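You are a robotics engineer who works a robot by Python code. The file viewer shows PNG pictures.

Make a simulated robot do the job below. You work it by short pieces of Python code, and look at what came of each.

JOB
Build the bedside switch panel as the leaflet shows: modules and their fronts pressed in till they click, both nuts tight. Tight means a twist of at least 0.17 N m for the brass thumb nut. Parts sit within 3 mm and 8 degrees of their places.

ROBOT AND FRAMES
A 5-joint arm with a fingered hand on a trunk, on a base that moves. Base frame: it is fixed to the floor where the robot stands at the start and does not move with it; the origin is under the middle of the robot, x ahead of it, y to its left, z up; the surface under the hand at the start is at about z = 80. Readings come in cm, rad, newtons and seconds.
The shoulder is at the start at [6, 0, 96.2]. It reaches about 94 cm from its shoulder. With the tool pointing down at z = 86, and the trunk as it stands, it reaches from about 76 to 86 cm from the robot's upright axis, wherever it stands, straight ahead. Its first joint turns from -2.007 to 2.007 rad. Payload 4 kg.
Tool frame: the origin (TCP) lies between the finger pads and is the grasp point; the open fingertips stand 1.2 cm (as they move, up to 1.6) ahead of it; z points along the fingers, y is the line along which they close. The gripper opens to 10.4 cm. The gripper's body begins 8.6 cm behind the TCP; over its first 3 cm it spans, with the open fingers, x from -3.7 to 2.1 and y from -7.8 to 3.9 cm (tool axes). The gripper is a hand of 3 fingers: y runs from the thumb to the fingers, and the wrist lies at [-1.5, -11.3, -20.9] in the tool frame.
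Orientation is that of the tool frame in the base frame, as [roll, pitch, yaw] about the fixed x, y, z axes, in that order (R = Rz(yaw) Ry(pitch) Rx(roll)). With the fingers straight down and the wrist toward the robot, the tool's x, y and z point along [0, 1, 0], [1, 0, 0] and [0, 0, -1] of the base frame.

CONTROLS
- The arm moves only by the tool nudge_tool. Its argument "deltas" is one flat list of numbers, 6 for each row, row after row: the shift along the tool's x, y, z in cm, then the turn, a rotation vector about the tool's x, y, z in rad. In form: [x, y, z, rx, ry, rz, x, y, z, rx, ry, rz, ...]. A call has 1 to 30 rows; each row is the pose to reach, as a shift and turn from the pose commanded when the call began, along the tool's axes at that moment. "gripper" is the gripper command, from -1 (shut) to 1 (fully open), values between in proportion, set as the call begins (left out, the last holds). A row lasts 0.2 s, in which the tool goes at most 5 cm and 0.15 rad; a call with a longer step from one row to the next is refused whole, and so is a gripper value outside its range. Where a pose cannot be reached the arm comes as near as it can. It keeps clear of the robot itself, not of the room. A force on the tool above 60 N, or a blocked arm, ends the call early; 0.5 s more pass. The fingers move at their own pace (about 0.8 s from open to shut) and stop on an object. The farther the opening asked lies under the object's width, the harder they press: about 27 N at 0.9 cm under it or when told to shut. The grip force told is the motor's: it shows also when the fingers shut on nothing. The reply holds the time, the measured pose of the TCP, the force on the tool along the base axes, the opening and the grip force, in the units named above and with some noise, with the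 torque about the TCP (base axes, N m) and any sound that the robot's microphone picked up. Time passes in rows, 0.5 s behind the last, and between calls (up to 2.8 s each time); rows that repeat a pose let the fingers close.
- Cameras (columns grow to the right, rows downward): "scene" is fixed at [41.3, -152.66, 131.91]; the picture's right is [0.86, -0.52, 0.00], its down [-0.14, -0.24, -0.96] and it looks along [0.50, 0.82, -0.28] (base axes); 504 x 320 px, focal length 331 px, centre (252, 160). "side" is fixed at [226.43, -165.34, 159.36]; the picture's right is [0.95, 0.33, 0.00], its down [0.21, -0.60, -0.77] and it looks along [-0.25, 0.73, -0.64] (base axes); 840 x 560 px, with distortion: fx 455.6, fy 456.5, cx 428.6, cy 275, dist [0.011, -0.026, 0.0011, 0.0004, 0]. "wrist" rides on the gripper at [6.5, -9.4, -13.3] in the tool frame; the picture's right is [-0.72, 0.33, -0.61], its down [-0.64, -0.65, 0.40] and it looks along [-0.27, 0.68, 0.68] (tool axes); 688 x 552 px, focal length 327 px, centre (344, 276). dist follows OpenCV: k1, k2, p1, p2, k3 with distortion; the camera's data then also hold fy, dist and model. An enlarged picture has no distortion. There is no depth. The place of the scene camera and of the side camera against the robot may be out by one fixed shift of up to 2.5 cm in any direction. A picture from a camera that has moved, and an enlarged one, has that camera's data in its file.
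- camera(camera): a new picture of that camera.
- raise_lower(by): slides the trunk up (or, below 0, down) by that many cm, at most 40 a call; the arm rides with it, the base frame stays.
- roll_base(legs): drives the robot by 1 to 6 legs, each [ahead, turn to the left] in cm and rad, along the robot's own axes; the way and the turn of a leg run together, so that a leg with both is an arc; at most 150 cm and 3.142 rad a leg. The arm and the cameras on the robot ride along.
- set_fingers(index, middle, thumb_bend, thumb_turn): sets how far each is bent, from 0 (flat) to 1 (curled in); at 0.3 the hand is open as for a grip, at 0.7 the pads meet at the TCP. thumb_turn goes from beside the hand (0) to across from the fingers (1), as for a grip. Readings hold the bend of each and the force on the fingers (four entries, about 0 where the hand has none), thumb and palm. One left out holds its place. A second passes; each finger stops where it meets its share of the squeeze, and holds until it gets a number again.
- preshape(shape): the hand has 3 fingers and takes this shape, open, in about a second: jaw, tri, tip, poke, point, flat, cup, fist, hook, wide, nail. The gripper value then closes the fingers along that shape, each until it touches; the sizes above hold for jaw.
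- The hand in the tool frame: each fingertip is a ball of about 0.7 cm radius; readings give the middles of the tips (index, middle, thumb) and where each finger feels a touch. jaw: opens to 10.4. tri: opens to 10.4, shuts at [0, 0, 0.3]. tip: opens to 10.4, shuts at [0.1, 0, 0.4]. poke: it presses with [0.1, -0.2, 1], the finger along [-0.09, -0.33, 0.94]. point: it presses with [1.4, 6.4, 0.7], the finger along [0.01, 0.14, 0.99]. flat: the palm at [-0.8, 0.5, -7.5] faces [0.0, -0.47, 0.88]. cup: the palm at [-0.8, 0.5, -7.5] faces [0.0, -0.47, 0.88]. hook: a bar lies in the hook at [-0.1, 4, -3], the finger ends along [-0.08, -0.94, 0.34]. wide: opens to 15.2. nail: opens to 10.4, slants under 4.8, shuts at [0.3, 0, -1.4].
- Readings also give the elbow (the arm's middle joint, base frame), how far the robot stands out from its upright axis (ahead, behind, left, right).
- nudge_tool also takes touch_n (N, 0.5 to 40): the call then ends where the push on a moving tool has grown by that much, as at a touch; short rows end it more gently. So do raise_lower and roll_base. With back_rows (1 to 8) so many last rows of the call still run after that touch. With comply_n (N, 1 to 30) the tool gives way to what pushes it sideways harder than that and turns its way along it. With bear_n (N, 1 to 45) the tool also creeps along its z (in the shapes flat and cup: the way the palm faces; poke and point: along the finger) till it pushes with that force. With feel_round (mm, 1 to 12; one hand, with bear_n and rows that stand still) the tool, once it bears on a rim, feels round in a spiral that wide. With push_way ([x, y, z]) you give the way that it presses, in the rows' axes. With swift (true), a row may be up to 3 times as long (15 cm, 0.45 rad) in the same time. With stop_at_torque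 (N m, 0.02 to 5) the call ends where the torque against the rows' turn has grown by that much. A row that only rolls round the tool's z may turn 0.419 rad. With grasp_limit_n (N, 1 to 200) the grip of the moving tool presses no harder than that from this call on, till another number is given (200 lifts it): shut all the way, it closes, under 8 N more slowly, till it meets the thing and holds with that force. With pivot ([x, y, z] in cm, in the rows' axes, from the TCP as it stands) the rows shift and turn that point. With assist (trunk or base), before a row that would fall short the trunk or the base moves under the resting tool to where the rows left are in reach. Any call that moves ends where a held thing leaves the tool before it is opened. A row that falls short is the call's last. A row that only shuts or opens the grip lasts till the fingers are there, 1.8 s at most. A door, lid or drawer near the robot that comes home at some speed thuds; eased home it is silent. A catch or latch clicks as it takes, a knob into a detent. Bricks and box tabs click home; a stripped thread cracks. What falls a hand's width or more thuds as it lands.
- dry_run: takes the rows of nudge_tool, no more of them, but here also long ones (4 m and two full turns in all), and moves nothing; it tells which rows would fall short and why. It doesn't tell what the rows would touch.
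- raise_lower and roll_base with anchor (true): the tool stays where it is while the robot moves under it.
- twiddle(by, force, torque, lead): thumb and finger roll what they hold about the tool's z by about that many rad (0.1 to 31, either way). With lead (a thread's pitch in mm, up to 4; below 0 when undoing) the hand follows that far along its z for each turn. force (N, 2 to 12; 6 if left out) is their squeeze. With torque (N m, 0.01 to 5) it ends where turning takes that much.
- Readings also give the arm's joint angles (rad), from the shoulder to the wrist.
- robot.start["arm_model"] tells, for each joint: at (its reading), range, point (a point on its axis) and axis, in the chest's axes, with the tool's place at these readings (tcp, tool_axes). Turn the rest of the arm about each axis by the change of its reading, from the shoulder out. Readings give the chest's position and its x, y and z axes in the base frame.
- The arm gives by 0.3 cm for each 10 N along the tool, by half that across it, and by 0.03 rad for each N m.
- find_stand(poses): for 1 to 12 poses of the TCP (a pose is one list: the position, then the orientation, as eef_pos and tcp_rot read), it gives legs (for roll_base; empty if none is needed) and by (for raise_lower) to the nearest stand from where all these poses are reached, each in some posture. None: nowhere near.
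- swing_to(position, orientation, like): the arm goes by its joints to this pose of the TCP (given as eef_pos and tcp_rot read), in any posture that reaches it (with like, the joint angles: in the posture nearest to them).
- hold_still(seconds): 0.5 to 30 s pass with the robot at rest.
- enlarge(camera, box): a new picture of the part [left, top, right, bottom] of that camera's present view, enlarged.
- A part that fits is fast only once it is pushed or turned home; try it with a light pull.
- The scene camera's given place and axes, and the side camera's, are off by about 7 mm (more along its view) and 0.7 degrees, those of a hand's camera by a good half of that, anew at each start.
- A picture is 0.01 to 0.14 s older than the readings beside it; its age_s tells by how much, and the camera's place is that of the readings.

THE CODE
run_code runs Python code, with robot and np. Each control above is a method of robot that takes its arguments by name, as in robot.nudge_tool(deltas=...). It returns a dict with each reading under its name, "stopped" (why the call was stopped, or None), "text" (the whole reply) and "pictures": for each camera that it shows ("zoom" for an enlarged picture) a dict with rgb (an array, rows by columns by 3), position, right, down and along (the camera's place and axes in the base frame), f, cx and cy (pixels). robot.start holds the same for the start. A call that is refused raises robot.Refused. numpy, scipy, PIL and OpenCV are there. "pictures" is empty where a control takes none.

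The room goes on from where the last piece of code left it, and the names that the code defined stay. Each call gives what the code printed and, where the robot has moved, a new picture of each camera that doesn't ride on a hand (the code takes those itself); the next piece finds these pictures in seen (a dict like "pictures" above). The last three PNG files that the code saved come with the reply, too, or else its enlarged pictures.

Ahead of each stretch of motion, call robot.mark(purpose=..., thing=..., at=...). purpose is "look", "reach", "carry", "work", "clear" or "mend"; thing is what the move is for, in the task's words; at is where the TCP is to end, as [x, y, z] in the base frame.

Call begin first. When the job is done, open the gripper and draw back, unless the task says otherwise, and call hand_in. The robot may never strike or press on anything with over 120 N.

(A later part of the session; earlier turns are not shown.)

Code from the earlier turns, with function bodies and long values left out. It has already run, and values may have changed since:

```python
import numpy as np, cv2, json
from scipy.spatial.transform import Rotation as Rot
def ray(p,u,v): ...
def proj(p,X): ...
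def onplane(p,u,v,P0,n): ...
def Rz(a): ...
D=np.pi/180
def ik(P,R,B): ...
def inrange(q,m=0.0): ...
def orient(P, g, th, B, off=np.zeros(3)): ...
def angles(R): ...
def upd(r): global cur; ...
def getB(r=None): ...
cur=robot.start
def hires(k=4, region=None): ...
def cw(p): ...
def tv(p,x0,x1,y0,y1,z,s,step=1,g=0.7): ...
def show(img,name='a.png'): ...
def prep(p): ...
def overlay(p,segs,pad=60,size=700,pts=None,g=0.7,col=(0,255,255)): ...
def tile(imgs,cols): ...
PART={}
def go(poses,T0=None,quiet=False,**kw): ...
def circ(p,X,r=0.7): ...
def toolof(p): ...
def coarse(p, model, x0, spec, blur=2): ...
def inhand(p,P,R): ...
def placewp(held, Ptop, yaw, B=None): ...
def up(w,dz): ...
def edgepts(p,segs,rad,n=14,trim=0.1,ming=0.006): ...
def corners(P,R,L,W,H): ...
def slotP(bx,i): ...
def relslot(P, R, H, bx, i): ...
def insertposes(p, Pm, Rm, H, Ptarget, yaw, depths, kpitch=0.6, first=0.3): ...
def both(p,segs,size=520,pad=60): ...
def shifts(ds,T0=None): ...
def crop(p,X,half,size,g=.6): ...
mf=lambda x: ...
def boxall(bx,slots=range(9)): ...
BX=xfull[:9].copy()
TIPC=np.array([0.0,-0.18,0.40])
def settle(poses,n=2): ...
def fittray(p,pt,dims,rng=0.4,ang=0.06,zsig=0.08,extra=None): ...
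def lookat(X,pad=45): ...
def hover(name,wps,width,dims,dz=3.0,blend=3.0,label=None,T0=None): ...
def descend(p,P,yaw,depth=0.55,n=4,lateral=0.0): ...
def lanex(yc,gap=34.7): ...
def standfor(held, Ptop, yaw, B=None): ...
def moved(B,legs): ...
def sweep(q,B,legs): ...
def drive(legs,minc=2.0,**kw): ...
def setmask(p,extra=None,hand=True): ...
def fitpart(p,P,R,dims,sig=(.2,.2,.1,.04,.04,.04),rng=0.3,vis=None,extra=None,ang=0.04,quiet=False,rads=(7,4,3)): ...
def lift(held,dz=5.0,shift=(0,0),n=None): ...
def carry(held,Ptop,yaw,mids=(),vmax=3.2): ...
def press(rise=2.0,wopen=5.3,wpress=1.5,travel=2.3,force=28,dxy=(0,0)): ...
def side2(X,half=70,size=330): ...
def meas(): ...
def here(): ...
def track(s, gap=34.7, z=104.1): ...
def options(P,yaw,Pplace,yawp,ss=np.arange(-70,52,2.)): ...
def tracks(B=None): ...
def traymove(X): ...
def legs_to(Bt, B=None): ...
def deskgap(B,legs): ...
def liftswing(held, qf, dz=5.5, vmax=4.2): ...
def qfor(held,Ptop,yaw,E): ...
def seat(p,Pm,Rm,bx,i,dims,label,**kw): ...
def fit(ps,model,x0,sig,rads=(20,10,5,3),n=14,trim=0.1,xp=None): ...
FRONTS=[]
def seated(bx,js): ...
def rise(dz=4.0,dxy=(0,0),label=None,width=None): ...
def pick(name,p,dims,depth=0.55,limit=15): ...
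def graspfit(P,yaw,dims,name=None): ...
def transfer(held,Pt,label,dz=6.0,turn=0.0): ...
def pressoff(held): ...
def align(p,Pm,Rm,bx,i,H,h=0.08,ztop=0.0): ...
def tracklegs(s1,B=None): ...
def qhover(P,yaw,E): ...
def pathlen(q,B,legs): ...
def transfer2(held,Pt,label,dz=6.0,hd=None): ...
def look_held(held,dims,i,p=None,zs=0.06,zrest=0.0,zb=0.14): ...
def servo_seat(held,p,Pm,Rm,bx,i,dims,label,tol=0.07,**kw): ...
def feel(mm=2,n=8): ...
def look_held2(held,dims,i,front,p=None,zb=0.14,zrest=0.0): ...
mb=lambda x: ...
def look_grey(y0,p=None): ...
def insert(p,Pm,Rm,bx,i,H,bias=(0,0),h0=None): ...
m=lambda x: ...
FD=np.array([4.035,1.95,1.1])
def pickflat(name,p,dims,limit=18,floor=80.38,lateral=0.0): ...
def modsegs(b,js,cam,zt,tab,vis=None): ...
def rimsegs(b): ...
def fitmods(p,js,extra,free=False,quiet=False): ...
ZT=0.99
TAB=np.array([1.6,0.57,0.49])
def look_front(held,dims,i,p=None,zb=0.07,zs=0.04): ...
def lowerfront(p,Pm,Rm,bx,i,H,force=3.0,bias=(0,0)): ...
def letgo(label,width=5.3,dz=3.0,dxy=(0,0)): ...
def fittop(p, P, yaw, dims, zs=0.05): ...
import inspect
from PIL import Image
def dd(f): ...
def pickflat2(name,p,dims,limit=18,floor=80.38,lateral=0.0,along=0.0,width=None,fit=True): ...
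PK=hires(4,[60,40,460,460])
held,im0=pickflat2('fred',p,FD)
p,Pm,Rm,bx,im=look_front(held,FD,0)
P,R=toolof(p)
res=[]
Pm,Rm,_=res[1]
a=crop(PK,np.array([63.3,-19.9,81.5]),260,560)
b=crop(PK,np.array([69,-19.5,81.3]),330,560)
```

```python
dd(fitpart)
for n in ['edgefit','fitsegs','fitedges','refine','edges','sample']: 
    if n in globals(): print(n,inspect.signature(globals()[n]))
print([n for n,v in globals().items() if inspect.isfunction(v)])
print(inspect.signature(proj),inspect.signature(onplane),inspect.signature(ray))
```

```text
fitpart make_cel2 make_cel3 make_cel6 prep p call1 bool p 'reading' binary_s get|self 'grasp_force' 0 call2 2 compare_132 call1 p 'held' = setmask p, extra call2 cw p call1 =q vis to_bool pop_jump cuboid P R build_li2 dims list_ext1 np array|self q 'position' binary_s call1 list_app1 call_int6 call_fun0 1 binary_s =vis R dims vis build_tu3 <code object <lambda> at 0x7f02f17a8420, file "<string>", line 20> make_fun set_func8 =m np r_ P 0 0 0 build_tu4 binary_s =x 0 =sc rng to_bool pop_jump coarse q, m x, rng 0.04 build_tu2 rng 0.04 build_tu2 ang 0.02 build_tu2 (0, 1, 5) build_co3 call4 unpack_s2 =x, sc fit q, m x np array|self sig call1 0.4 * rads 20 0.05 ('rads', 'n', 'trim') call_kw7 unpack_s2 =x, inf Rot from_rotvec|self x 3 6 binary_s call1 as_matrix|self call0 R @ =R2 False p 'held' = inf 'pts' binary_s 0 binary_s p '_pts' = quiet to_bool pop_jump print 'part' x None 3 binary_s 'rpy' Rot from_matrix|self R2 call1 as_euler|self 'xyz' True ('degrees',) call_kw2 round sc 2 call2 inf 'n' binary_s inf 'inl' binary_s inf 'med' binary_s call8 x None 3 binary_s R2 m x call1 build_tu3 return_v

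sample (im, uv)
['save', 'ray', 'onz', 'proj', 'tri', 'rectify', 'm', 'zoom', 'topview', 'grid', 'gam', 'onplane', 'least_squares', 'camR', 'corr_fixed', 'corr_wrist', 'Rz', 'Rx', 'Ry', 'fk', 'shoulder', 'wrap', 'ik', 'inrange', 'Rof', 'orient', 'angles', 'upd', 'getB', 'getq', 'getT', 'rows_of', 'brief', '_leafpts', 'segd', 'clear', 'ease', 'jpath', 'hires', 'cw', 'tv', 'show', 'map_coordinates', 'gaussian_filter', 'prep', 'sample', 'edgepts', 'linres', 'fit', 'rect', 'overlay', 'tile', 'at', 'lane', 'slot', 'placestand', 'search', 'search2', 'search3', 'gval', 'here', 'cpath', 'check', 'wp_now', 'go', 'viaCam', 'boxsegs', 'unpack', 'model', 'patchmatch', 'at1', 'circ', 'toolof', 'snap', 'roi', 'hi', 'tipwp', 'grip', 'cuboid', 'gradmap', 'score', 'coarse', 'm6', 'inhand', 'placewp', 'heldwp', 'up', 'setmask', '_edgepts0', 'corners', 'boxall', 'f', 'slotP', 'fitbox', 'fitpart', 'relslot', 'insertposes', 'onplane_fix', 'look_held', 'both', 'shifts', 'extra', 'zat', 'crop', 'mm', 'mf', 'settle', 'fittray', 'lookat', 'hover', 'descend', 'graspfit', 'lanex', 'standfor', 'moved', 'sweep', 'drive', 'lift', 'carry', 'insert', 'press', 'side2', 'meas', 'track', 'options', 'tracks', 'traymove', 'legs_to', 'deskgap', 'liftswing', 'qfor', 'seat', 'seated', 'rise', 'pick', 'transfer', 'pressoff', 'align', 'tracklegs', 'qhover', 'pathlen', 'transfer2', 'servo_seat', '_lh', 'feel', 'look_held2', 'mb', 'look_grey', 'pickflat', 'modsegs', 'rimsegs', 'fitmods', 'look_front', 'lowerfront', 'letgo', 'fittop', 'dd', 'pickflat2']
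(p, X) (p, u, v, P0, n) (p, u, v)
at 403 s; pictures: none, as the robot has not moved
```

```python
dd(fit);dd(edgepts);dd(setmask);dd(coarse);dd(fitmods);dd(modsegs);dd(insertposes);dd(inhand)
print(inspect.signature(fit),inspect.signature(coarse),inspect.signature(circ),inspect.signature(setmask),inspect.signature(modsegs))
```

```text
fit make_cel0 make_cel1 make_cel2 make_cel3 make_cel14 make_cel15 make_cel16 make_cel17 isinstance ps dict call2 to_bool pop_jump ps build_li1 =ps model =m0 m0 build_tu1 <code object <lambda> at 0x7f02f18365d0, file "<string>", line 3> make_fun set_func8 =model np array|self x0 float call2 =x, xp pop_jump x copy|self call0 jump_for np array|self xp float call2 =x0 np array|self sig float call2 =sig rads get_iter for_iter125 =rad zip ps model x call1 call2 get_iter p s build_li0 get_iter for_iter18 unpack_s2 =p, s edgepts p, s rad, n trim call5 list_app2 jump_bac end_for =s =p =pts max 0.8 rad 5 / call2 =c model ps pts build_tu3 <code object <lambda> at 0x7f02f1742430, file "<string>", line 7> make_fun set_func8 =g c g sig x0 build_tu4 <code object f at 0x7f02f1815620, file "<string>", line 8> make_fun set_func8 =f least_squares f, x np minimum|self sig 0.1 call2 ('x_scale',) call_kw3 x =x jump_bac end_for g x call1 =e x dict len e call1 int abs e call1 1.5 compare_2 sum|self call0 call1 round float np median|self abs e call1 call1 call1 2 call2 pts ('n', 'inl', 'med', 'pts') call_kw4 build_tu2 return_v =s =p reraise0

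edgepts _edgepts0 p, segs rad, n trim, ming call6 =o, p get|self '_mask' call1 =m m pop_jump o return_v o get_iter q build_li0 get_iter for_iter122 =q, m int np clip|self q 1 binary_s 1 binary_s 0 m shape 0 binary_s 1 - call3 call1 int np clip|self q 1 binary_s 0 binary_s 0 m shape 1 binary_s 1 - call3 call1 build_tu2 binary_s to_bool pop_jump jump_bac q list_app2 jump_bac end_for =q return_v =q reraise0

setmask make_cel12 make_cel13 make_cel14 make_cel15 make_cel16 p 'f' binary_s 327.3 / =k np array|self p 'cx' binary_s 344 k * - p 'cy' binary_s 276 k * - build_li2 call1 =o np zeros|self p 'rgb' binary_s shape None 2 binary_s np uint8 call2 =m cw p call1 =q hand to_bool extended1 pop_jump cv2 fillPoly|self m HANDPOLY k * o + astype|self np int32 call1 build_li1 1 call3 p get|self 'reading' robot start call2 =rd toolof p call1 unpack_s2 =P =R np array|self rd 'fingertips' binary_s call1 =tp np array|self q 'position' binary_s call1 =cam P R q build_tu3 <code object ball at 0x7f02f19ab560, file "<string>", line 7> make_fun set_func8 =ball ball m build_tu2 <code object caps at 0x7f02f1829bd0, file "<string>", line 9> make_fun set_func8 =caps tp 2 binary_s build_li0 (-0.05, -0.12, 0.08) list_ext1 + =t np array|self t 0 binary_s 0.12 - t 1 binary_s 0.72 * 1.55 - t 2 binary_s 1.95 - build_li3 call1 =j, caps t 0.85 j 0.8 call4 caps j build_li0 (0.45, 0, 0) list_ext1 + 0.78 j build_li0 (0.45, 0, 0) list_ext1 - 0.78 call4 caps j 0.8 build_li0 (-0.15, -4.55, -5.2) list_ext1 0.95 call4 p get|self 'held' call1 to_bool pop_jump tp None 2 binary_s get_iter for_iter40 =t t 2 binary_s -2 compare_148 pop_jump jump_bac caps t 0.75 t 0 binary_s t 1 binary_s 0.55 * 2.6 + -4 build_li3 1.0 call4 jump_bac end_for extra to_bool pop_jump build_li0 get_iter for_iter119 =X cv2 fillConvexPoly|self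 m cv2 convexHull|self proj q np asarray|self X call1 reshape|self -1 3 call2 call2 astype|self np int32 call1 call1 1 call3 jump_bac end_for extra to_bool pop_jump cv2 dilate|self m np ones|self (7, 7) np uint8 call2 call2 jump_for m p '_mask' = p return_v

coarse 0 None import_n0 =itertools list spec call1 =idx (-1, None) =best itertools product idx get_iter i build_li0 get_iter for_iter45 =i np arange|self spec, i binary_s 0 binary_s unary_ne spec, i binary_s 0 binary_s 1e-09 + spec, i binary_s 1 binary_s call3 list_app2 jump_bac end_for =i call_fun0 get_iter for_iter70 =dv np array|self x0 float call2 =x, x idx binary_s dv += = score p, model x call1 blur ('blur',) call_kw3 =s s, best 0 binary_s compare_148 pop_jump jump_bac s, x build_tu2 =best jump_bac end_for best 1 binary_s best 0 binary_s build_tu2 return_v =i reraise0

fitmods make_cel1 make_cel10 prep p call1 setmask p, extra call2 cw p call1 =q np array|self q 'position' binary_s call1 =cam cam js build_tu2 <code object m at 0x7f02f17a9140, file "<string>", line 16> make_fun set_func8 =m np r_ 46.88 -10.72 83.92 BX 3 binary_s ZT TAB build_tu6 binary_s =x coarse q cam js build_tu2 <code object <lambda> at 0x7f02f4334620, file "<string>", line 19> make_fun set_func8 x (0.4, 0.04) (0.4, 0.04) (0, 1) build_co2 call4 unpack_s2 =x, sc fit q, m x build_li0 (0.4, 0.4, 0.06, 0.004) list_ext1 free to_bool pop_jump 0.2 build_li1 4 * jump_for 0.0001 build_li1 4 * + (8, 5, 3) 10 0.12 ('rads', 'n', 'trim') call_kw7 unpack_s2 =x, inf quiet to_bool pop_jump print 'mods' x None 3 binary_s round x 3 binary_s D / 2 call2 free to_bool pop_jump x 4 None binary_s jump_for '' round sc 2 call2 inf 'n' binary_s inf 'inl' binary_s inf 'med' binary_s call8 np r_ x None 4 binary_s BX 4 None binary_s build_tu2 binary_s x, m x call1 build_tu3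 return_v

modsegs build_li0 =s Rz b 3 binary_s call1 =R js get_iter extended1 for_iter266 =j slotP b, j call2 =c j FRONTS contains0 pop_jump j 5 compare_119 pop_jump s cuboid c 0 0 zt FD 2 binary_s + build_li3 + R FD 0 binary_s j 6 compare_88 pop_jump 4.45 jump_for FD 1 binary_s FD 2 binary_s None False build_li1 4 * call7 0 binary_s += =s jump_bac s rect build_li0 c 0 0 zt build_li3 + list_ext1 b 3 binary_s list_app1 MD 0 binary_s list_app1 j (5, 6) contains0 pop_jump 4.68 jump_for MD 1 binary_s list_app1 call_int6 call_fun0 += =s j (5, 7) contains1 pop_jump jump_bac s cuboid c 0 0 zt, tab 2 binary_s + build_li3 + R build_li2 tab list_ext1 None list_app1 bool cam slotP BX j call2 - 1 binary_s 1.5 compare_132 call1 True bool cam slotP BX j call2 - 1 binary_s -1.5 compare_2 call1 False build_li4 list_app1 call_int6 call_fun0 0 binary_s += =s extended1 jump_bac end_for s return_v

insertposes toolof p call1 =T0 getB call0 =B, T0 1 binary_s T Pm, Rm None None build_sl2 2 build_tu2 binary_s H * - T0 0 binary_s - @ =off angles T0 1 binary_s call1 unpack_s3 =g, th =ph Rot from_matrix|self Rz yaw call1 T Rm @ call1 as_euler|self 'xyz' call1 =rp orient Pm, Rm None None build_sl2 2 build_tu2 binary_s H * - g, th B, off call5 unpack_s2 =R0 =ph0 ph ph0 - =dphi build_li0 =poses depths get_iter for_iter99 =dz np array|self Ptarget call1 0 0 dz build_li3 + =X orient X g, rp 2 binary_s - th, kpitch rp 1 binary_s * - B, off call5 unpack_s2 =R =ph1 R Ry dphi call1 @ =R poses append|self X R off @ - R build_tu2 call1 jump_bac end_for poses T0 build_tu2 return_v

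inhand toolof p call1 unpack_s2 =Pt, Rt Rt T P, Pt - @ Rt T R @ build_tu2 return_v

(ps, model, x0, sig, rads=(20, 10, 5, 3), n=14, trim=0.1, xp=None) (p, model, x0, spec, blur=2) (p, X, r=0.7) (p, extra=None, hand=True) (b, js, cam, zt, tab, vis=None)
at 403 s; pictures: none, as the robot has not moved
```

```python
def arcsegs(C,R,r,a0,a1,n):
    a=np.linspace(a0,a1,n+1);k=1/np.cos((a1-a0)/n/2)**0.67
    pts=[np.array(C)+R@np.array([np.cos(t),np.sin(t),0])*r*k for t in a]
    return [(pts[i],pts[i+1]) for i in range(n)]
def cylsegs(P,R,r,H,cam,near=True,hole=0,bev=0.0,a=None):
    v=R.T@(np.array(cam)-P);a=np.arctan2(v[1],v[0]) if a is None else a;b=np.arccos(min(1,r/np.hypot(v[0],v[1])))
    s=arcsegs(P-R[:,2]*bev*.3,R,r-bev*.3,a+b,a+2*np.pi-b,12)+arcsegs(P-R[:,2]*H,R,r,a-b,a+b,10)
    if near:s+=arcsegs(P,R,r,a-b,a+b,10)
    for t in (a-b,a+b):
        e=P+R@np.array([np.cos(t),np.sin(t),0])*r;s.append((e,e-R[:,2]*H))
    if hole:s+=arcsegs(P,R,hole,0,2*np.pi,8)
    return s
def fitcyl(p,P,r,H,R0=np.eye(3),sig=(.3,.3,.05,1e-4,1e-4,1e-4,1e-4),rng=0.4,near=False,hole=0,extra=None,floor=None,held=None,quiet=False):
    prep(p);p['held']=bool(p['reading'].get('grasp_force',0)>2) if held is None else held;setmask(p,extra);q=cw(p);cam=np.array(q['position'])
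    def m(x):
        R=Rot.from_rotvec([x[3],x[4],0]).as_matrix()@R0
        return cylsegs(np.array(x[:3]),R,x[5],x[6] if floor is None else x[2]-floor,cam,near,hole)
    x=np.r_[P,0,0,r,H];sc=0
    if rng:x,sc=coarse(q,m,x,{0:(rng,0.04),1:(rng,0.04)})
    x,inf=fit(q,m,x,np.array(sig),rads=(8,5,3),n=4,trim=0.15)
    p['held']=False
    if not quiet:print('cyl',x,round(sc,2),inf['n'],inf['inl'],inf['med'])
    return x,m(x)
xk,sk=fitcyl(PK,[63.5,-20.15,81.7],1.45,1.3,sig=(.3,.3,.3,1e-4,1e-4,.1,1e-4),floor=80.27)
x1,s1_=fitcyl(PK,[73.1,-15.7,81.4],1.18,1.1,sig=(.3,.3,.3,1e-4,1e-4,.1,1e-4),floor=80.27,near=True,hole=0.36,rng=0.6)
x2,s2_=fitcyl(PK,[70.4,-23.6,81.4],1.18,1.1,sig=(.3,.3,.3,1e-4,1e-4,.1,1e-4),floor=80.27,near=True,hole=0.36,rng=0.6)
SD=[4.03,4.45,1.1]
pt=PART['fsock'];pt['p']=np.array([69,-19.1,81.4])
P_,y_,sg=fittray(PK,pt,SD,rng=0.5,ang=0.06)
show(tile([overlay(cw(PK),sk,40,420),overlay(cw(PK),s1_,40,420),overlay(cw(PK),s2_,40,420),overlay(cw(PK),sg,40,420)],2))
```

```text
cyl [ 63.299 -20.047  81.675  -0.      0.      1.494   1.3  ] 0.96 96 95 0.47
cyl [ 72.989 -15.467  81.52   -0.      0.      1.216   1.1  ] 0.94 167 148 0.54
cyl [ 70.2   -23.463  81.474  -0.     -0.      1.187   1.1  ] 0.97 168 132 0.73
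part [ 68.865 -18.949  81.479] rpy [ 0.008  0.001 14.959] 0.99 179 166 0.5
at 403 s; pictures: a.png
```

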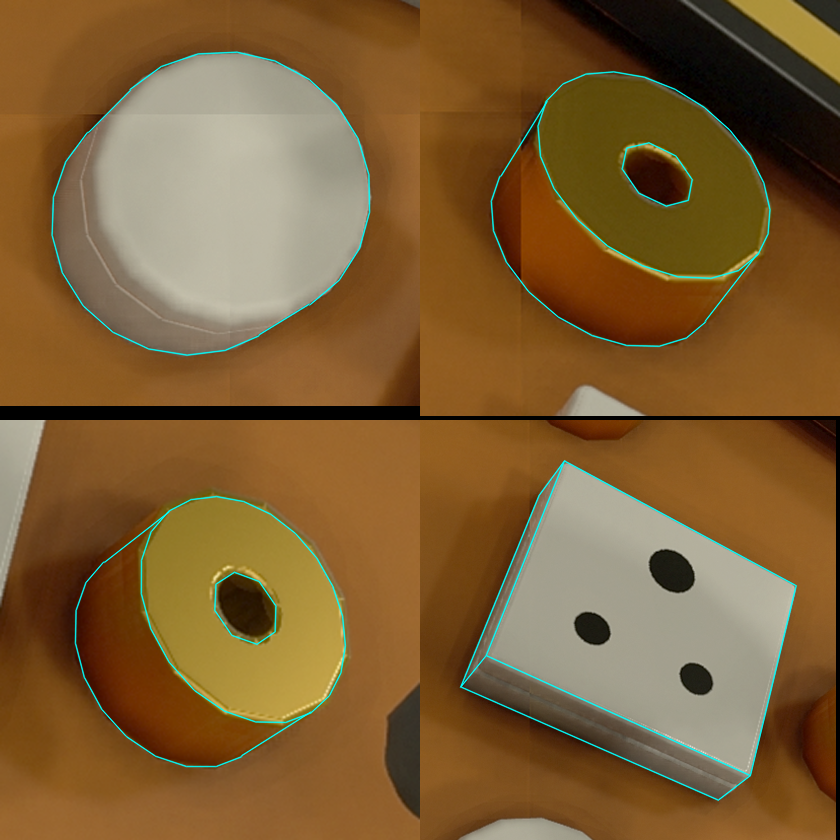

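```python
KR,KH=1.49,1.40;NR,NH=1.2,1.2
PART['knob']['p']=np.array([63.35,-20.05,81.78]);PART['nut1']['p']=np.array([73.0,-15.47,81.58]);PART['nut2']['p']=np.array([70.25,-23.46,81.58])
PART['fsock'].update(p=np.array([68.9,-18.95,81.5]),yaw=float(y_))
PART['forange']['p']=np.array([73.9,-34.5,81.5])
for nm,i in (('fsock',6),('forange',8)):
    pt=PART[nm];print(nm,slotP(BX,i))
    for o in options(pt['p'],pt['yaw'],slotP(BX,i)+[0,0,2.1],BX[3],np.arange(-9,36,3.)): print('   ',o)
print(slotP(BX,5))
for s in (10,15,20,25,30,35):
    B1=track(s)
    for g in (-15,-5,0,5,10,15,20):
        R,ph=orient(PART['knob']['p'],g*D,0,B1,TIPC)
        # yaw at the place for the same tilt
        gs=np.arange(-40,40,0.25);phs=np.array([orient(slotP(BX,5)+[0,0,2.4],x*D,0,B1,TIPC)[1] for x in gs]);g2=gs[np.argmin(abs(phs-ph))]
        R2,_=orient(slotP(BX,5)+[0,0,2.4],g2*D,0,B1,TIPC);q2=ik(slotP(BX,5)+[0,0,2.8],R2,B1)
        print(s,g,round(ph/D,1),g2,round(q2[0]/D),inrange(q2,0.02),end=' | ')
    print()
```

```text
fsock [ 46.356 -29.532  83.871]
    (-9, 11, 84, 1.04, 19.0, 7, 86, 23.9)
    (-6, 9, 81, 1.1, 18.6, 9, 88, 23.5)
    (-3, 7, 78, 1.16, 18.1, 11, 90, 23.1)
    (0, 6, 75, 1.23, 17.7, 12, 92, 22.6)
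    (3, 4, 77, 1.26, 17.3, 14, 94, 22.2)
    (6, 2, 79, 1.3, 16.9, 16, 96, 21.8)
    (9, 1, 82, 1.32, 16.5, 18, 98, 21.4)
    (12, -1, 84, 1.34, 16.1, 20, 101, 20.9)
    (15, -3, 86, 1.36, 15.7, 22, 103, 20.5)
    (18, -5, 89, 1.37, 15.3, 25, 105, 20.1)
    (21, -6, 91, 1.37, 15.0, 27, 108, 19.6)
    (24, -8, 93, 1.37, 14.6, 29, 110, 19.2)
    (27, -10, 95, 1.37, 14.3, 31, 112, 18.8)
    (30, -12, 98, 1.36, 13.9, 34, 114, 18.3)
    (33, -14, 100, 1.34, 13.6, 36, 117, 17.9)
forange [ 46.173 -35.776  83.871]
    (-9, 1, 95, 1.11, 32.7, 11, 97, 27.6)
    (-6, 0, 93, 1.13, 32.3, 13, 100, 27.2)
    (-3, -2, 90, 1.16, 31.9, 15, 102, 26.8)
    (0, -4, 87, 1.2, 31.5, 17, 104, 26.4)
    (3, -5, 89, 1.21, 31.1, 19, 106, 25.9)
    (6, -7, 92, 1.21, 30.7, 21, 108, 25.5)
    (9, -9, 94, 1.21, 30.3, 23, 111, 25.1)
    (12, -11, 96, 1.2, 29.9, 26, 113, 24.7)
    (15, -12, 98, 1.19, 29.5, 28, 115, 24.3)
    (18, -14, 100, 1.17, 29.2, 30, 117, 23.8)
    (21, -16, 102, 1.15, 28.8, 33, 119, 23.3)
    (24, -18, 105, 1.12, 27.9, 35, 121, 22.9)
    (27, -20, 107, 1.08, 26.6, 37, 123, 22.4)
    (30, -22, 109, 1.04, 25.3, 40, 125, 21.9)
    (33, -24, 111, 0.99, 24.0, 43, 127, 21.4)
[ 46.503 -24.537  83.871]
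10 -15 24.2 -15.5 84 True | 10 -5 15.1 -5.25 83 True | 10 0 11.1 -0.25 83 True | 10 5 7.4 5.0 83 True | 10 10 3.8 10.0 82 True | 10 15 0.3 15.25 82 True | 10 20 -3.2 20.25 82 True | 
15 -15 19.9 -17.0 90 True | 15 -5 11.6 -6.75 89 True | 15 0 7.8 -1.75 89 True | 15 5 4.2 3.25 89 True | 15 10 0.7 8.5 88 True | 15 15 -2.8 13.75 88 True | 15 20 -6.4 18.75 87 True | 
20 -15 16.0 -18.75 96 True | 20 -5 8.2 -8.5 95 True | 20 0 4.6 -3.25 95 True | 20 5 1.0 1.75 94 True | 20 10 -2.5 7.0 94 True | 20 15 -6.0 12.0 93 True | 20 20 -9.6 17.25 93 True | 
25 -15 12.4 -20.25 102 True | 25 -5 4.9 -10.0 101 True | 25 0 1.4 -4.75 100 True | 25 5 -2.1 0.25 100 True | 25 10 -5.6 5.5 100 True | 25 15 -9.2 10.5 99 True | 25 20 -13.0 15.75 99 True | 
30 -15 9.0 -21.5 107 True | 30 -5 1.8 -11.25 106 True | 30 0 -1.7 -6.0 106 True | 30 5 -5.2 -1.0 105 True | 30 10 -8.8 4.25 105 True | 30 15 -12.6 9.25 105 True | 30 20 -16.6 14.5 104 True | 
35 -15 5.9 -22.5 112 False | 35 -5 -1.2 -12.5 112 False | 35 0 -4.7 -7.25 111 False | 35 5 -8.3 -2.25 111 True | 35 10 -12.1 3.0 110 True | 35 15 -16.0 8.0 110 True | 35 20 -20.3 13.25 109 True |
at 403 s; pictures: none, as the robot has not moved
```

```python
letgo('red front',5.0,3.2)
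pchk=hires(4,[100,100,560,552]);PSTUD=pchk
pt=PART['knob'];pt['yaw']=3*D
robot.mark(purpose='reach',thing='white knob',at=list(pt['p']))
legs=tracklegs(18);print(legs,deskgap(getB(),legs));drive(legs)
p=hover('knob',[lambda w,t:(np.array([58.5,-24,88.4]),t[1],0.0)],3.5,[3,3,1.4],dz=3.0,blend=4,label='white knob')
xk,sk=fitcyl(p,pt['p'],KR,KH,sig=(.3,.3,.08,1e-4,1e-4,1e-4,1e-4),rng=0.5)
show(tile([overlay(cw(p),sk,160,500),crop(pchk,slotP(BX,0)+[0,1,1.5],400,500)],2));print(cur['fingertips'])
```

```text
[[-24.020036585586357, 0]] 35.0
base [  1.02 -36.63] 98.46 planned [  0.897 -36.701] 98.08 off lane -0.0 stop None None
t 408.5 P [ 63.57 -20.11  85.05] ang [3.058 0.148 3.552] F [0.2, -0.1, -0.3] M [-0.01, 0.0, -0.04] w 3.47 gf 0.1 stop None {"joints allow a turn about the tool's z of": [0.0, 0.0], 'stops so far': 2}
cyl [ 63.128 -19.971  81.678   0.     -0.      1.49    1.4  ] 0.83 77 76 0.48
[[0.1, 2.39, 0.37], [-0.91, -0.31, -4.7], [0.01, -2.6, 0.25]]
at 409 s; pictures: scene, side, a.png
```

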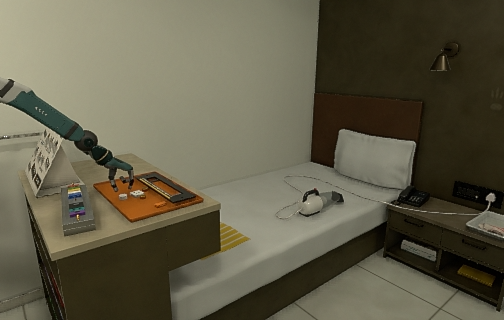

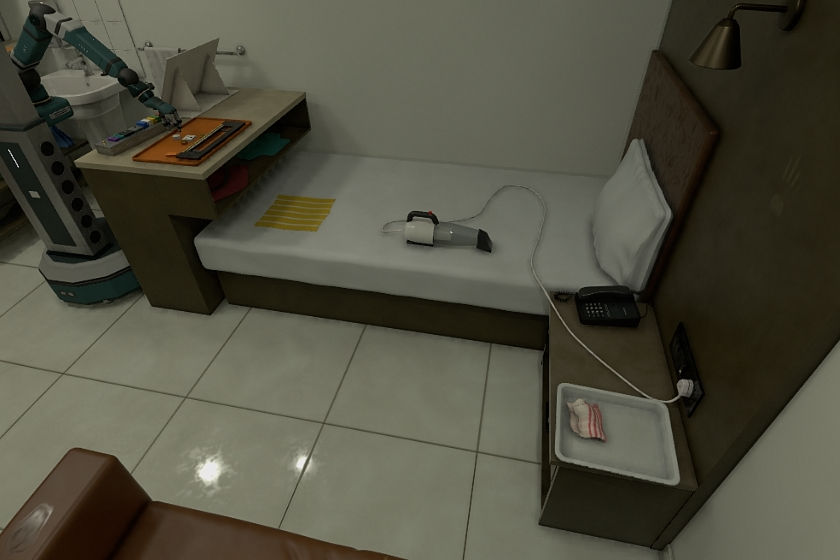

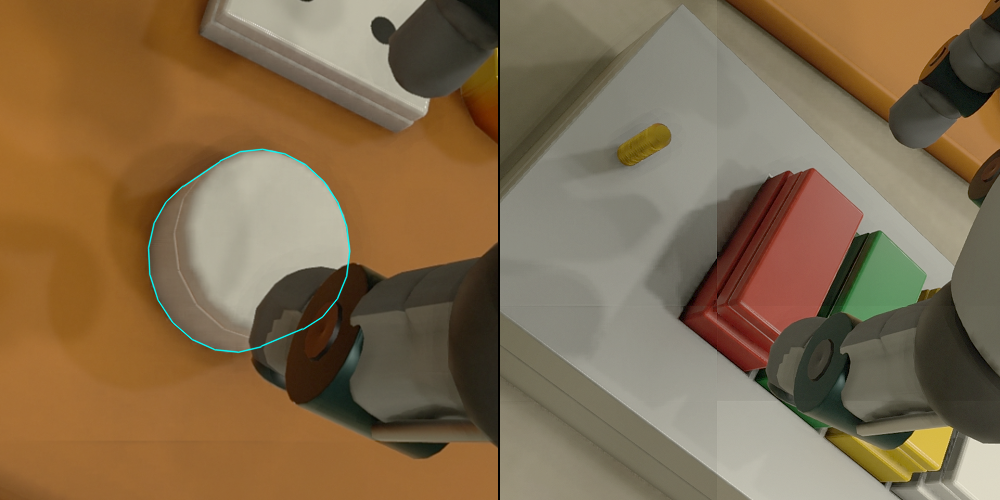

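```python
def pickround(name,p,r_,H,limit=14,floor=80.38,lateral=-0.08,along=-0.08,riseby=0.12,**kw):
    pt=PART[name];P=np.array(pt['p'])+Rz(pt['yaw'])@[along,0,0]
    poses,T0=descend(p,P,pt['yaw'],P[2]-(floor+0.75+0.6),n=4,lateral=lateral)
    poses+=[(poses[-1][0]-[0,0,d],poses[-1][1]) for d in np.arange(0.15,1.21,0.15)]
    r=go(poses,T0,touch_n=2.5,quiet=True);z=meas()[0][2]
    print('touch at',round(z,2),bool(r['stopped']),r.get('touch'),r['width'])
    assert r['stopped'] and z<floor+1.5,'touched too high or not at all'
    r=upd(robot.nudge_tool(deltas=[0,0,-riseby,0,0,0]*3,gripper=-1,grasp_limit_n=limit))
    print('w',r['width'],r['contact_force'],r.get('touch'),r['fingertips'])
    pg=lookat(corners(pt['p'],np.eye(3),2*r_,2*r_,H))
    Pt_,Rt_=toolof(pg);tp=np.array(r['fingertips']);mid=Pt_+Rt_@((tp[0]+tp[2])/2)
    x,sg=fitcyl(pg,[mid[0],mid[1],pt['p'][2]],r_,H,sig=(.3,.3,.1,1e-4,1e-4,1e-4,1e-4),rng=0.3,**kw)
    h=inhand(pg,x[:3],Rz(pt['yaw']));print('in hand',h[0],(tp[0]+tp[2])/2)
    return h,overlay(cw(pg),sg,60,400)
pt['p']=xk[:3].copy()
held,im=pickround('knob',p,KR,KH)
show(im)
```

```text
touch at 81.54 True [[0.32, 2.6, 1.21], None, None] 3.47
w 2.66 [0.3, -0.7, -0.4] [[0.09, 1.46, 0.22], None, [-0.1, -1.39, 0.17]] [[0.03, 1.93, 0.28], [-0.81, -0.4, -5.0], [-0.03, -1.98, 0.34]]
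cyl [ 63.3   -19.939  82.079  -0.     -0.      1.49    1.4  ] 0.75 71 62 0.66
in hand [ 0.107 -0.087 -0.401] [ 0.    -0.025  0.31 ]
at 413 s; pictures: scene, side, a.png
```

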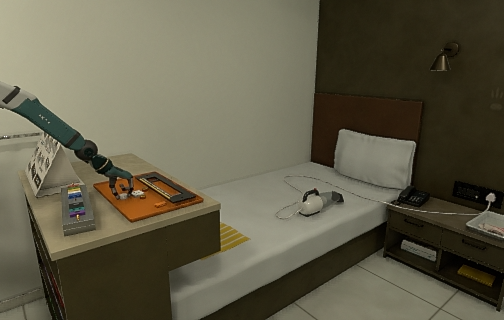

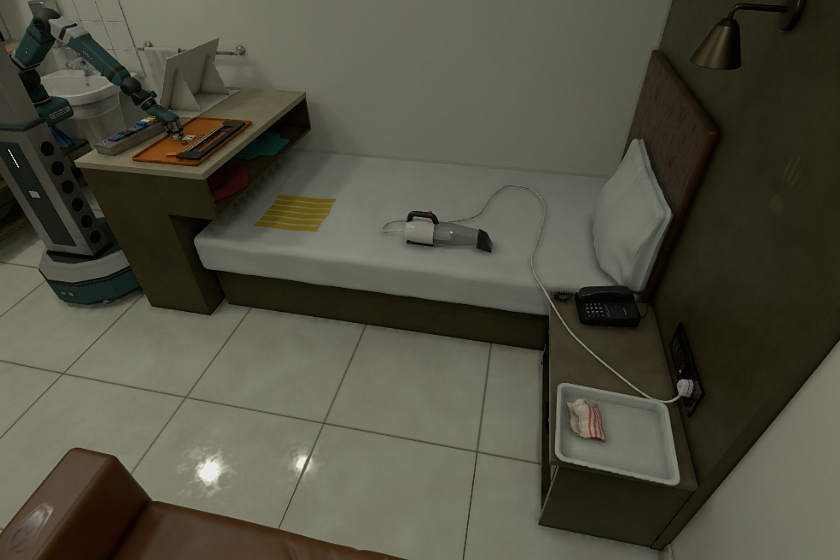

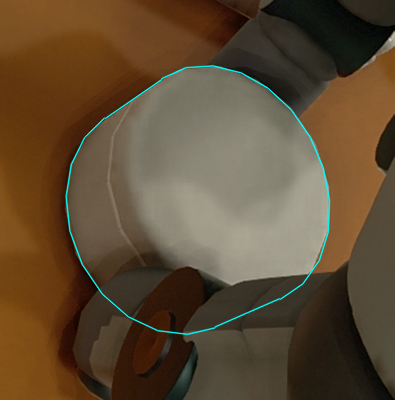

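```python
held=(np.array([0.035,0.02,-0.25]),held[1])
def bestyaw(held,Pt,B=None):
    ys=np.arange(-45,45,0.2)*D;e=[abs(placewp(held,Pt,y,B)[1]) for y in ys];return ys[int(np.argmin(e))]
Pt=slotP(BX,5)+[0,0,ZT+0.9+0.45+KH];yk=bestyaw(held,Pt);print(Pt,yk/D)
robot.mark(purpose='carry',thing='white knob',at=list(Pt))
carry(held,Pt,yk,mids=(lambda w,t:(np.array([w[0][0],w[0][1],88.6]),w[1],w[2]),lambda w,t:(np.array([t[0][0],t[0][1],89.6]),t[1],t[2])))
p=hires(4,[100,160,560,552]);P,R=toolof(p);P0=P+R@held[0];R0=R@held[1]
bx,x,ms=fitmods(p,[2,3,4,5,6,7],[corners(P0+[0,0,.1],R0,3.1,3.1,1.7),corners(P0+[0,0,.1],R0@Rz(.785),3.1,3.1,1.7)])
xk,sk=fitcyl(p,P0,KR,KH,R0=R0,sig=(.3,.3,.02,1e-4,1e-4,.05,.05),rng=0.2)
print(inhand(p,xk[:3],R0)[0],cur['fingertips'],Rot.from_matrix(R0).as_euler('xyz',degrees=True))
show(both(p,sk+modsegs(bx,[4,5],np.array(p['position']),ZT,TAB),560,40))
```

```text
[ 46.503 -24.537  87.611] 0.20000000000064233
tilt left 0.02
t 415.7 P [ 46.28 -24.42  87.41] ang [ 0.446 -0.377  3.724] F [0.4, 0.7, 0.0] M [0.01, -0.03, 0.02] w 2.66 gf 14.0 stop None {'mean force': [-0.13, 0.52, 0.04], 'touch': [[-0.04, 1.51, 0.25], None, [0.05, -1.29, 0.12]], "joints allow a turn about the tool's z of": [0.0, 0.0], 'stops so far': 2}
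mods [ 46.82  -10.705  84.037] -1.76  0.75 340 269 0.48
cyl [ 46.292 -24.325  87.713  -0.     -0.      1.497   1.495] 0.7 73 70 0.44
[ 0.086  0.112 -0.248] [[0.03, 1.93, 0.28], [-0.9, -0.24, -5.75], [-0.03, -1.75, 0.15]] [ 0.043 -0.306  0.314]
at 416 s; pictures: scene, side, a.png
```

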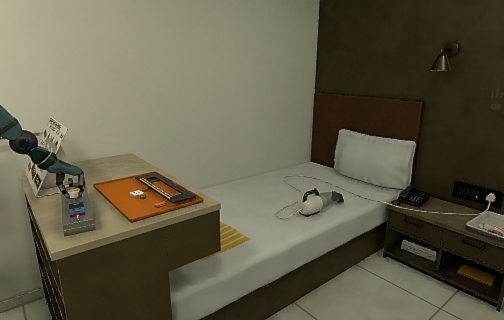

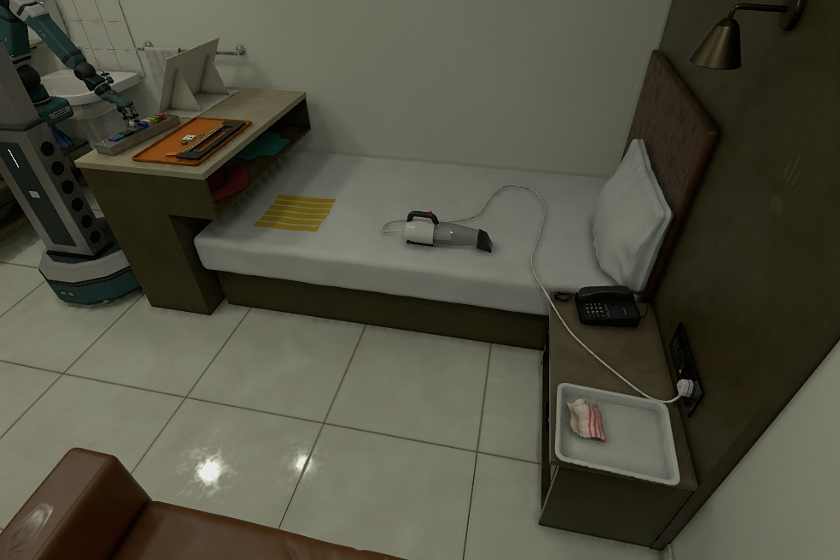

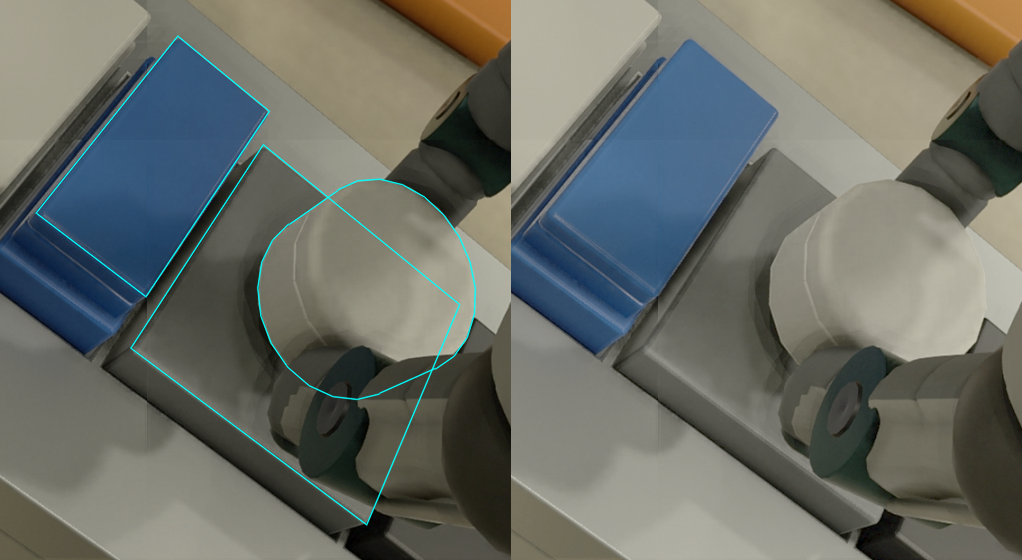

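```python
d=slotP(bx,5)+[0,0,ZT]-np.array(cw(p)['position']);bx2=bx.copy();bx2[:3]-=d*(0.07/d[2])
Pm=xk[:3]+[-0.035,0.025,0];Rm=R0
tgt=slotP(bx2,5)+[0,0,ZT];hb=Pm[2]-KH-tgt[2];print(tgt,Pm,hb)
yawk=Rot.from_matrix(Rm).as_euler('xyz')[2]
poses,T0=insertposes(p,Pm,Rm,KH,tgt,yawk,[hb-0.05,1.1]+list(np.arange(0.98,-0.35,-0.13)),kpitch=0.0)
robot.mark(purpose='work',thing='white knob',at=list(poses[-3][0]))
r=go(poses,T0,touch_n=4.0)
P,R=meas();print('bottom above module',(P+R@held[0])[2]-KH-tgt[2],r.get('heard'))
```

```text
[ 46.442 -24.466  84.957] [ 46.257 -24.3    87.713] 1.3563010898046883
t 418.4 P [ 46.65 -24.67  86.16] ang [ 0.505 -0.377  3.438] F [-1.7, 1.0, 0.5] M [0.02, -0.02, 0.02] w 2.59 gf 13.8 stop stopped in row 11: the force on the tool changed by as much as was asked; the commanded pose now lies on the row's line, as far along as the tool got {'touch': [[0.09, 1.5, 0.35], None, [-0.06, -1.4, 0.27]], "joints allow a turn about the tool's z of": [0.0, 0.0], 'stops so far': 2, 'stopped in row 11': "the force on the tool changed by as much as was asked; the commanded pose now lies on the row's line, as far along as the tool got"}
bottom above module -0.012037732186755079 None
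at 418 s; pictures: scene, side
```

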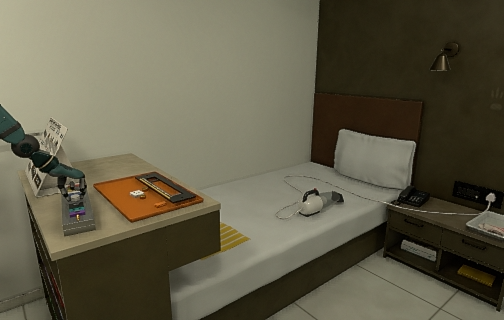

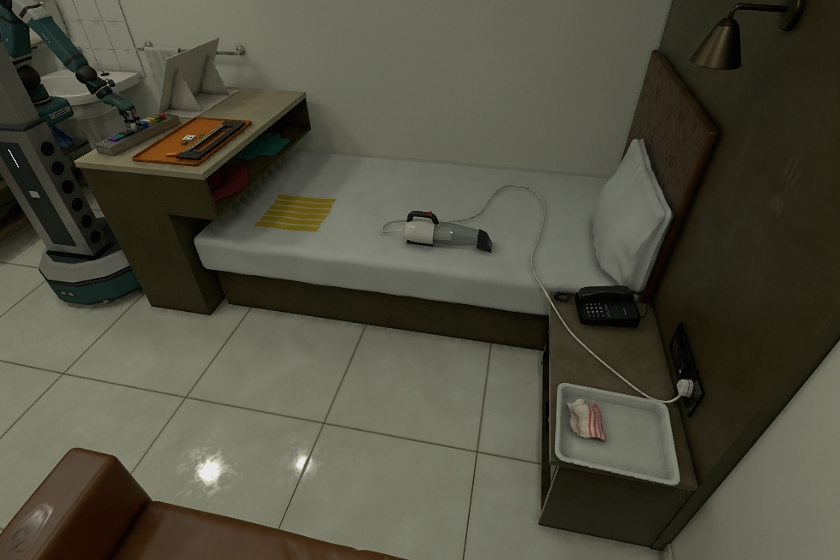

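```python
poses,T0=shifts([(-0.02,0.012,-z) for z in (0.08,0.16,0.24,0.32,0.40,0.48)])
r=go(poses,T0,touch_n=10.0)
P,R=meas();print('bottom above module',(P+R@held[0])[2]-KH-tgt[2],r.get('heard'))
p=lookat(corners(tgt+[0,0,1.4],np.eye(3),5,6,2));show(crop(p,tgt+[0,0,0.7],330,600))
```

```text
t 419.8 P [ 46.61 -24.7   86.14] ang [ 0.39  -0.377  3.438] F [-1.5, -1.2, 6.8] M [0.06, 0.09, 0.01] w 2.59 gf 14.1 stop None {'touch': [[0.1, 1.63, 0.4], None, [0.06, -1.58, 0.51]], "joints allow a turn about the tool's z of": [0.0, 0.0], 'stops so far': 2}
bottom above module -0.03298634824263047 None
at 420 s; pictures: scene, side, a.png
```

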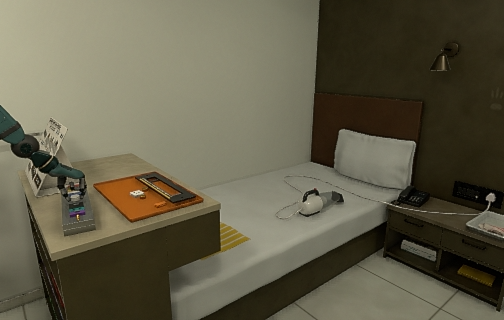

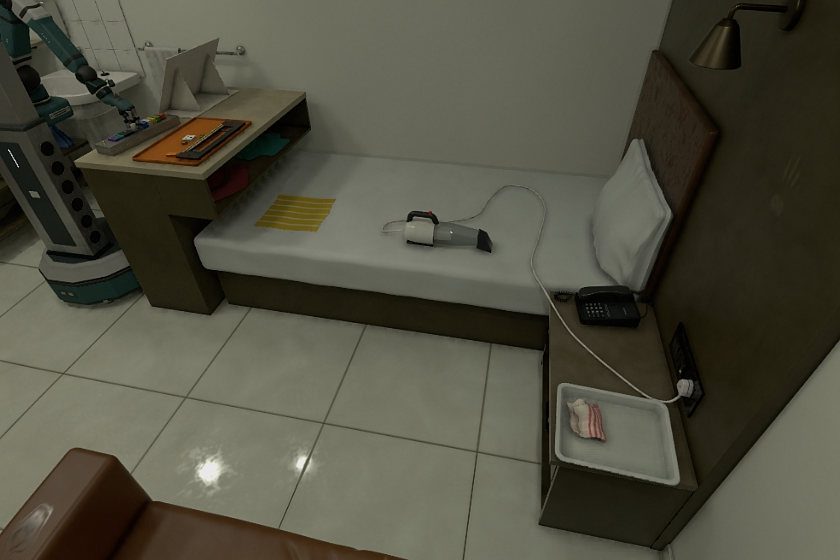

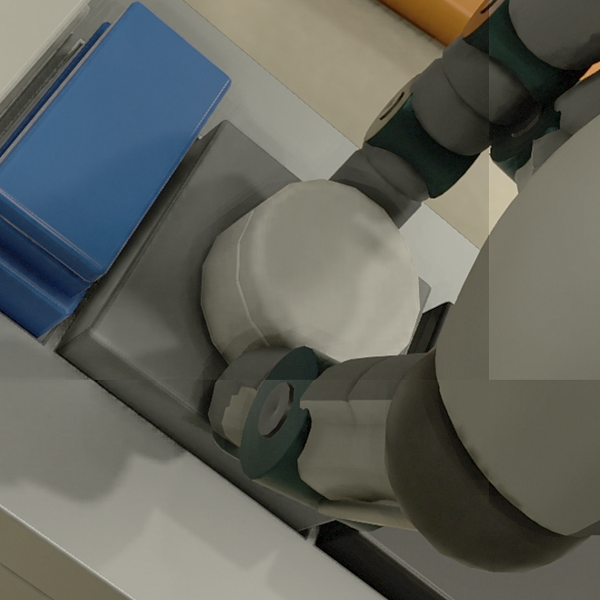

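```python
dd(press)
P,R=toolof(p);P0=P+R@held[0];R0=R@held[1]
bx3,x,ms=fitmods(p,[2,3,4,5,6,7],[corners(P0+[0,0,.1],R0,3.1,3.1,1.7),corners(P0+[0,0,.1],R0@Rz(.785),3.1,3.1,1.7)])
c=slotP(bx3,5)+[0,0,ZT]
xk,sk=fitcyl(p,P0,KR,KH,R0=np.eye(3),sig=(.3,.3,.2,1e-4,1e-4,1e-4,.05),rng=0.2)
cam=np.array(cw(p)['position']);d=xk[:3]-cam;t=((c-cam)[:2]@d[:2])/(d[:2]@d[:2]);print('top if on the axis',cam+t*d-c, xk[:3]-c)
```

```text
press shifts build_li0 (0, 0, 0) list_ext1 0 0 0.15 rise * build_li3 dxy 0 binary_s 0.3 * dxy 1 binary_s 0.3 * 0.65 rise * build_li3 dxy 0 binary_s dxy 1 binary_s rise build_li3 build_li4 call1 unpack_s2 =poses, T0 go poses, T0 gval wopen call1 200 True ('gripper', 'grasp_limit_n', 'quiet') call_kw5 shifts build_li0 (0, 0, 0) list_ext1 build_li0 (0, 0, 0) list_ext1 build_li2 np arange|self 0.2 travel 0.01 + 0.2 call3 get_iter d build_li0 get_iter for_iter9 =d 0 0 d unary_ne build_li3 list_app2 jump_bac end_for =d + call1 unpack_s2 =poses, T0 go poses, T0 gval wpress call1 force ('gripper', 'touch_n') call_kw4 =r, r get|self 'heard' call1 return_v =d reraise0

mods [ 46.898 -10.68   83.909] -1.82  0.64 236 191 0.6
cyl [ 46.441 -24.435  86.544   0.     -0.      1.49    1.43 ] 0.74 72 68 0.43
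top if on the axis [-0.013 -0.023  1.637] [-0.019 -0.019  1.645]
at 420 s; pictures: none, as the robot has not moved
```

```python
robot.mark(purpose='work',thing='white knob',at=list(c+[0,0,KH+1.1]))
h=press(rise=2.25,wopen=3.5,wpress=0.3,travel=1.4,force=14)
print(h,meas()[0],cur.get('touch'))
p=lookat(corners(tgt+[0,0,1.4],np.eye(3),5,6,2));show(crop(p,tgt+[0,0,0.7],330,600))
```

```text
t 426.0 P [ 46.63 -24.7   87.75] ang [ 0.505 -0.377  3.438] F [0.3, -0.6, 2.1] M [0.0, 0.03, 0.02] w 0.41 gf 0.0 stop stopped in row 8: the force on the tool changed by as much as was asked; the commanded pose now lies on the row's line, as far along as the tool got {'touch': [None, None, [0.39, -1.39, 1.21]], "joints allow a turn about the tool's z of": [0.0, 0.0], 'heard': 'snap', 'stops so far': 2, 'stopped in row 8': "the force on the tool changed by as much as was asked; the commanded pose now lies on the row's line, as far along as the tool got"}
snap [ 46.695 -24.695  87.736] [None, None, [0.39, -1.39, 1.21]]
at 426 s; pictures: scene, side, a.png
```

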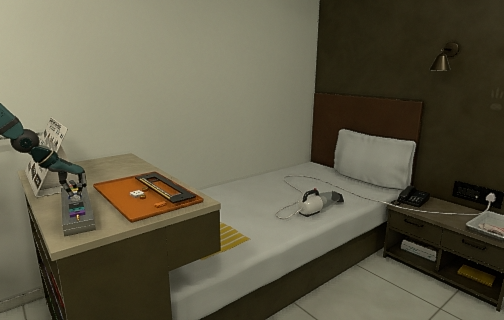

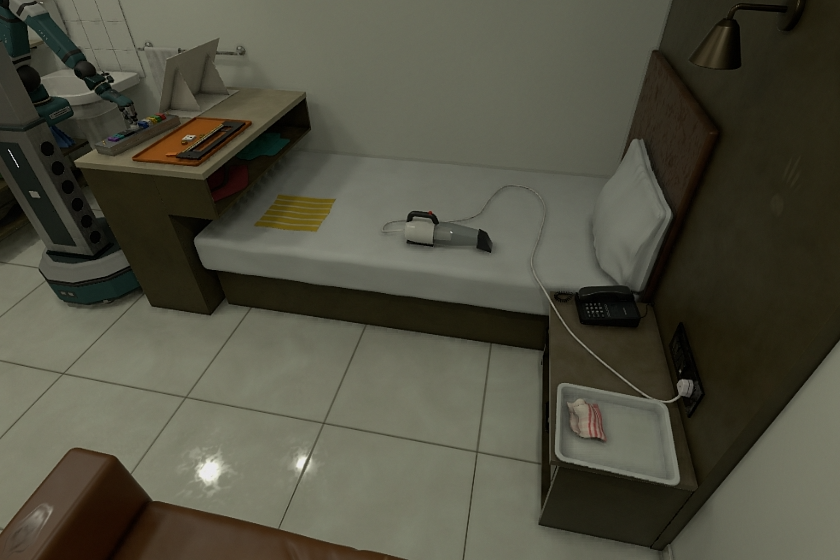

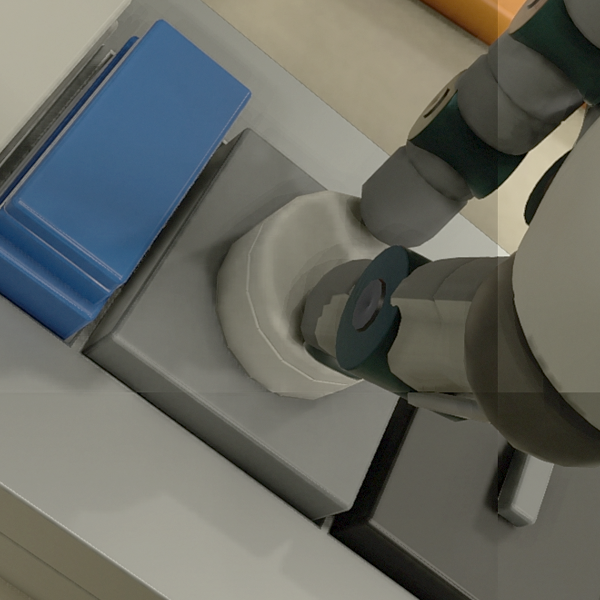

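```python
pt=PART['fsock']
p=hover('fsock',[lambda w,t:up(w,2.0),lambda w,t:(np.array([62,-20.6,88.6]),0.3*w[1]+0.7*t[1],0.0)],5.0,SD,dz=3.2,blend=2.5,label='socket front')
P_,y_,sg=fittray(p,pt,SD,rng=0.6,ang=0.06)
show(overlay(cw(p),sg,130,500))
```

```text
t 428.9 P [ 68.95 -18.96  85.03] ang [14.611  0.148 -4.412] F [0.1, 0.1, 0.2] M [-0.03, 0.0, -0.01] w 5.06 gf 0.2 stop None {"joints allow a turn about the tool's z of": [0.0, 0.0], 'stops so far': 2}
part [ 68.853 -18.802  81.484] rpy [ 0.012 -0.007 14.862] 0.88 143 135 0.25
at 429 s; pictures: scene, side, a.png
```

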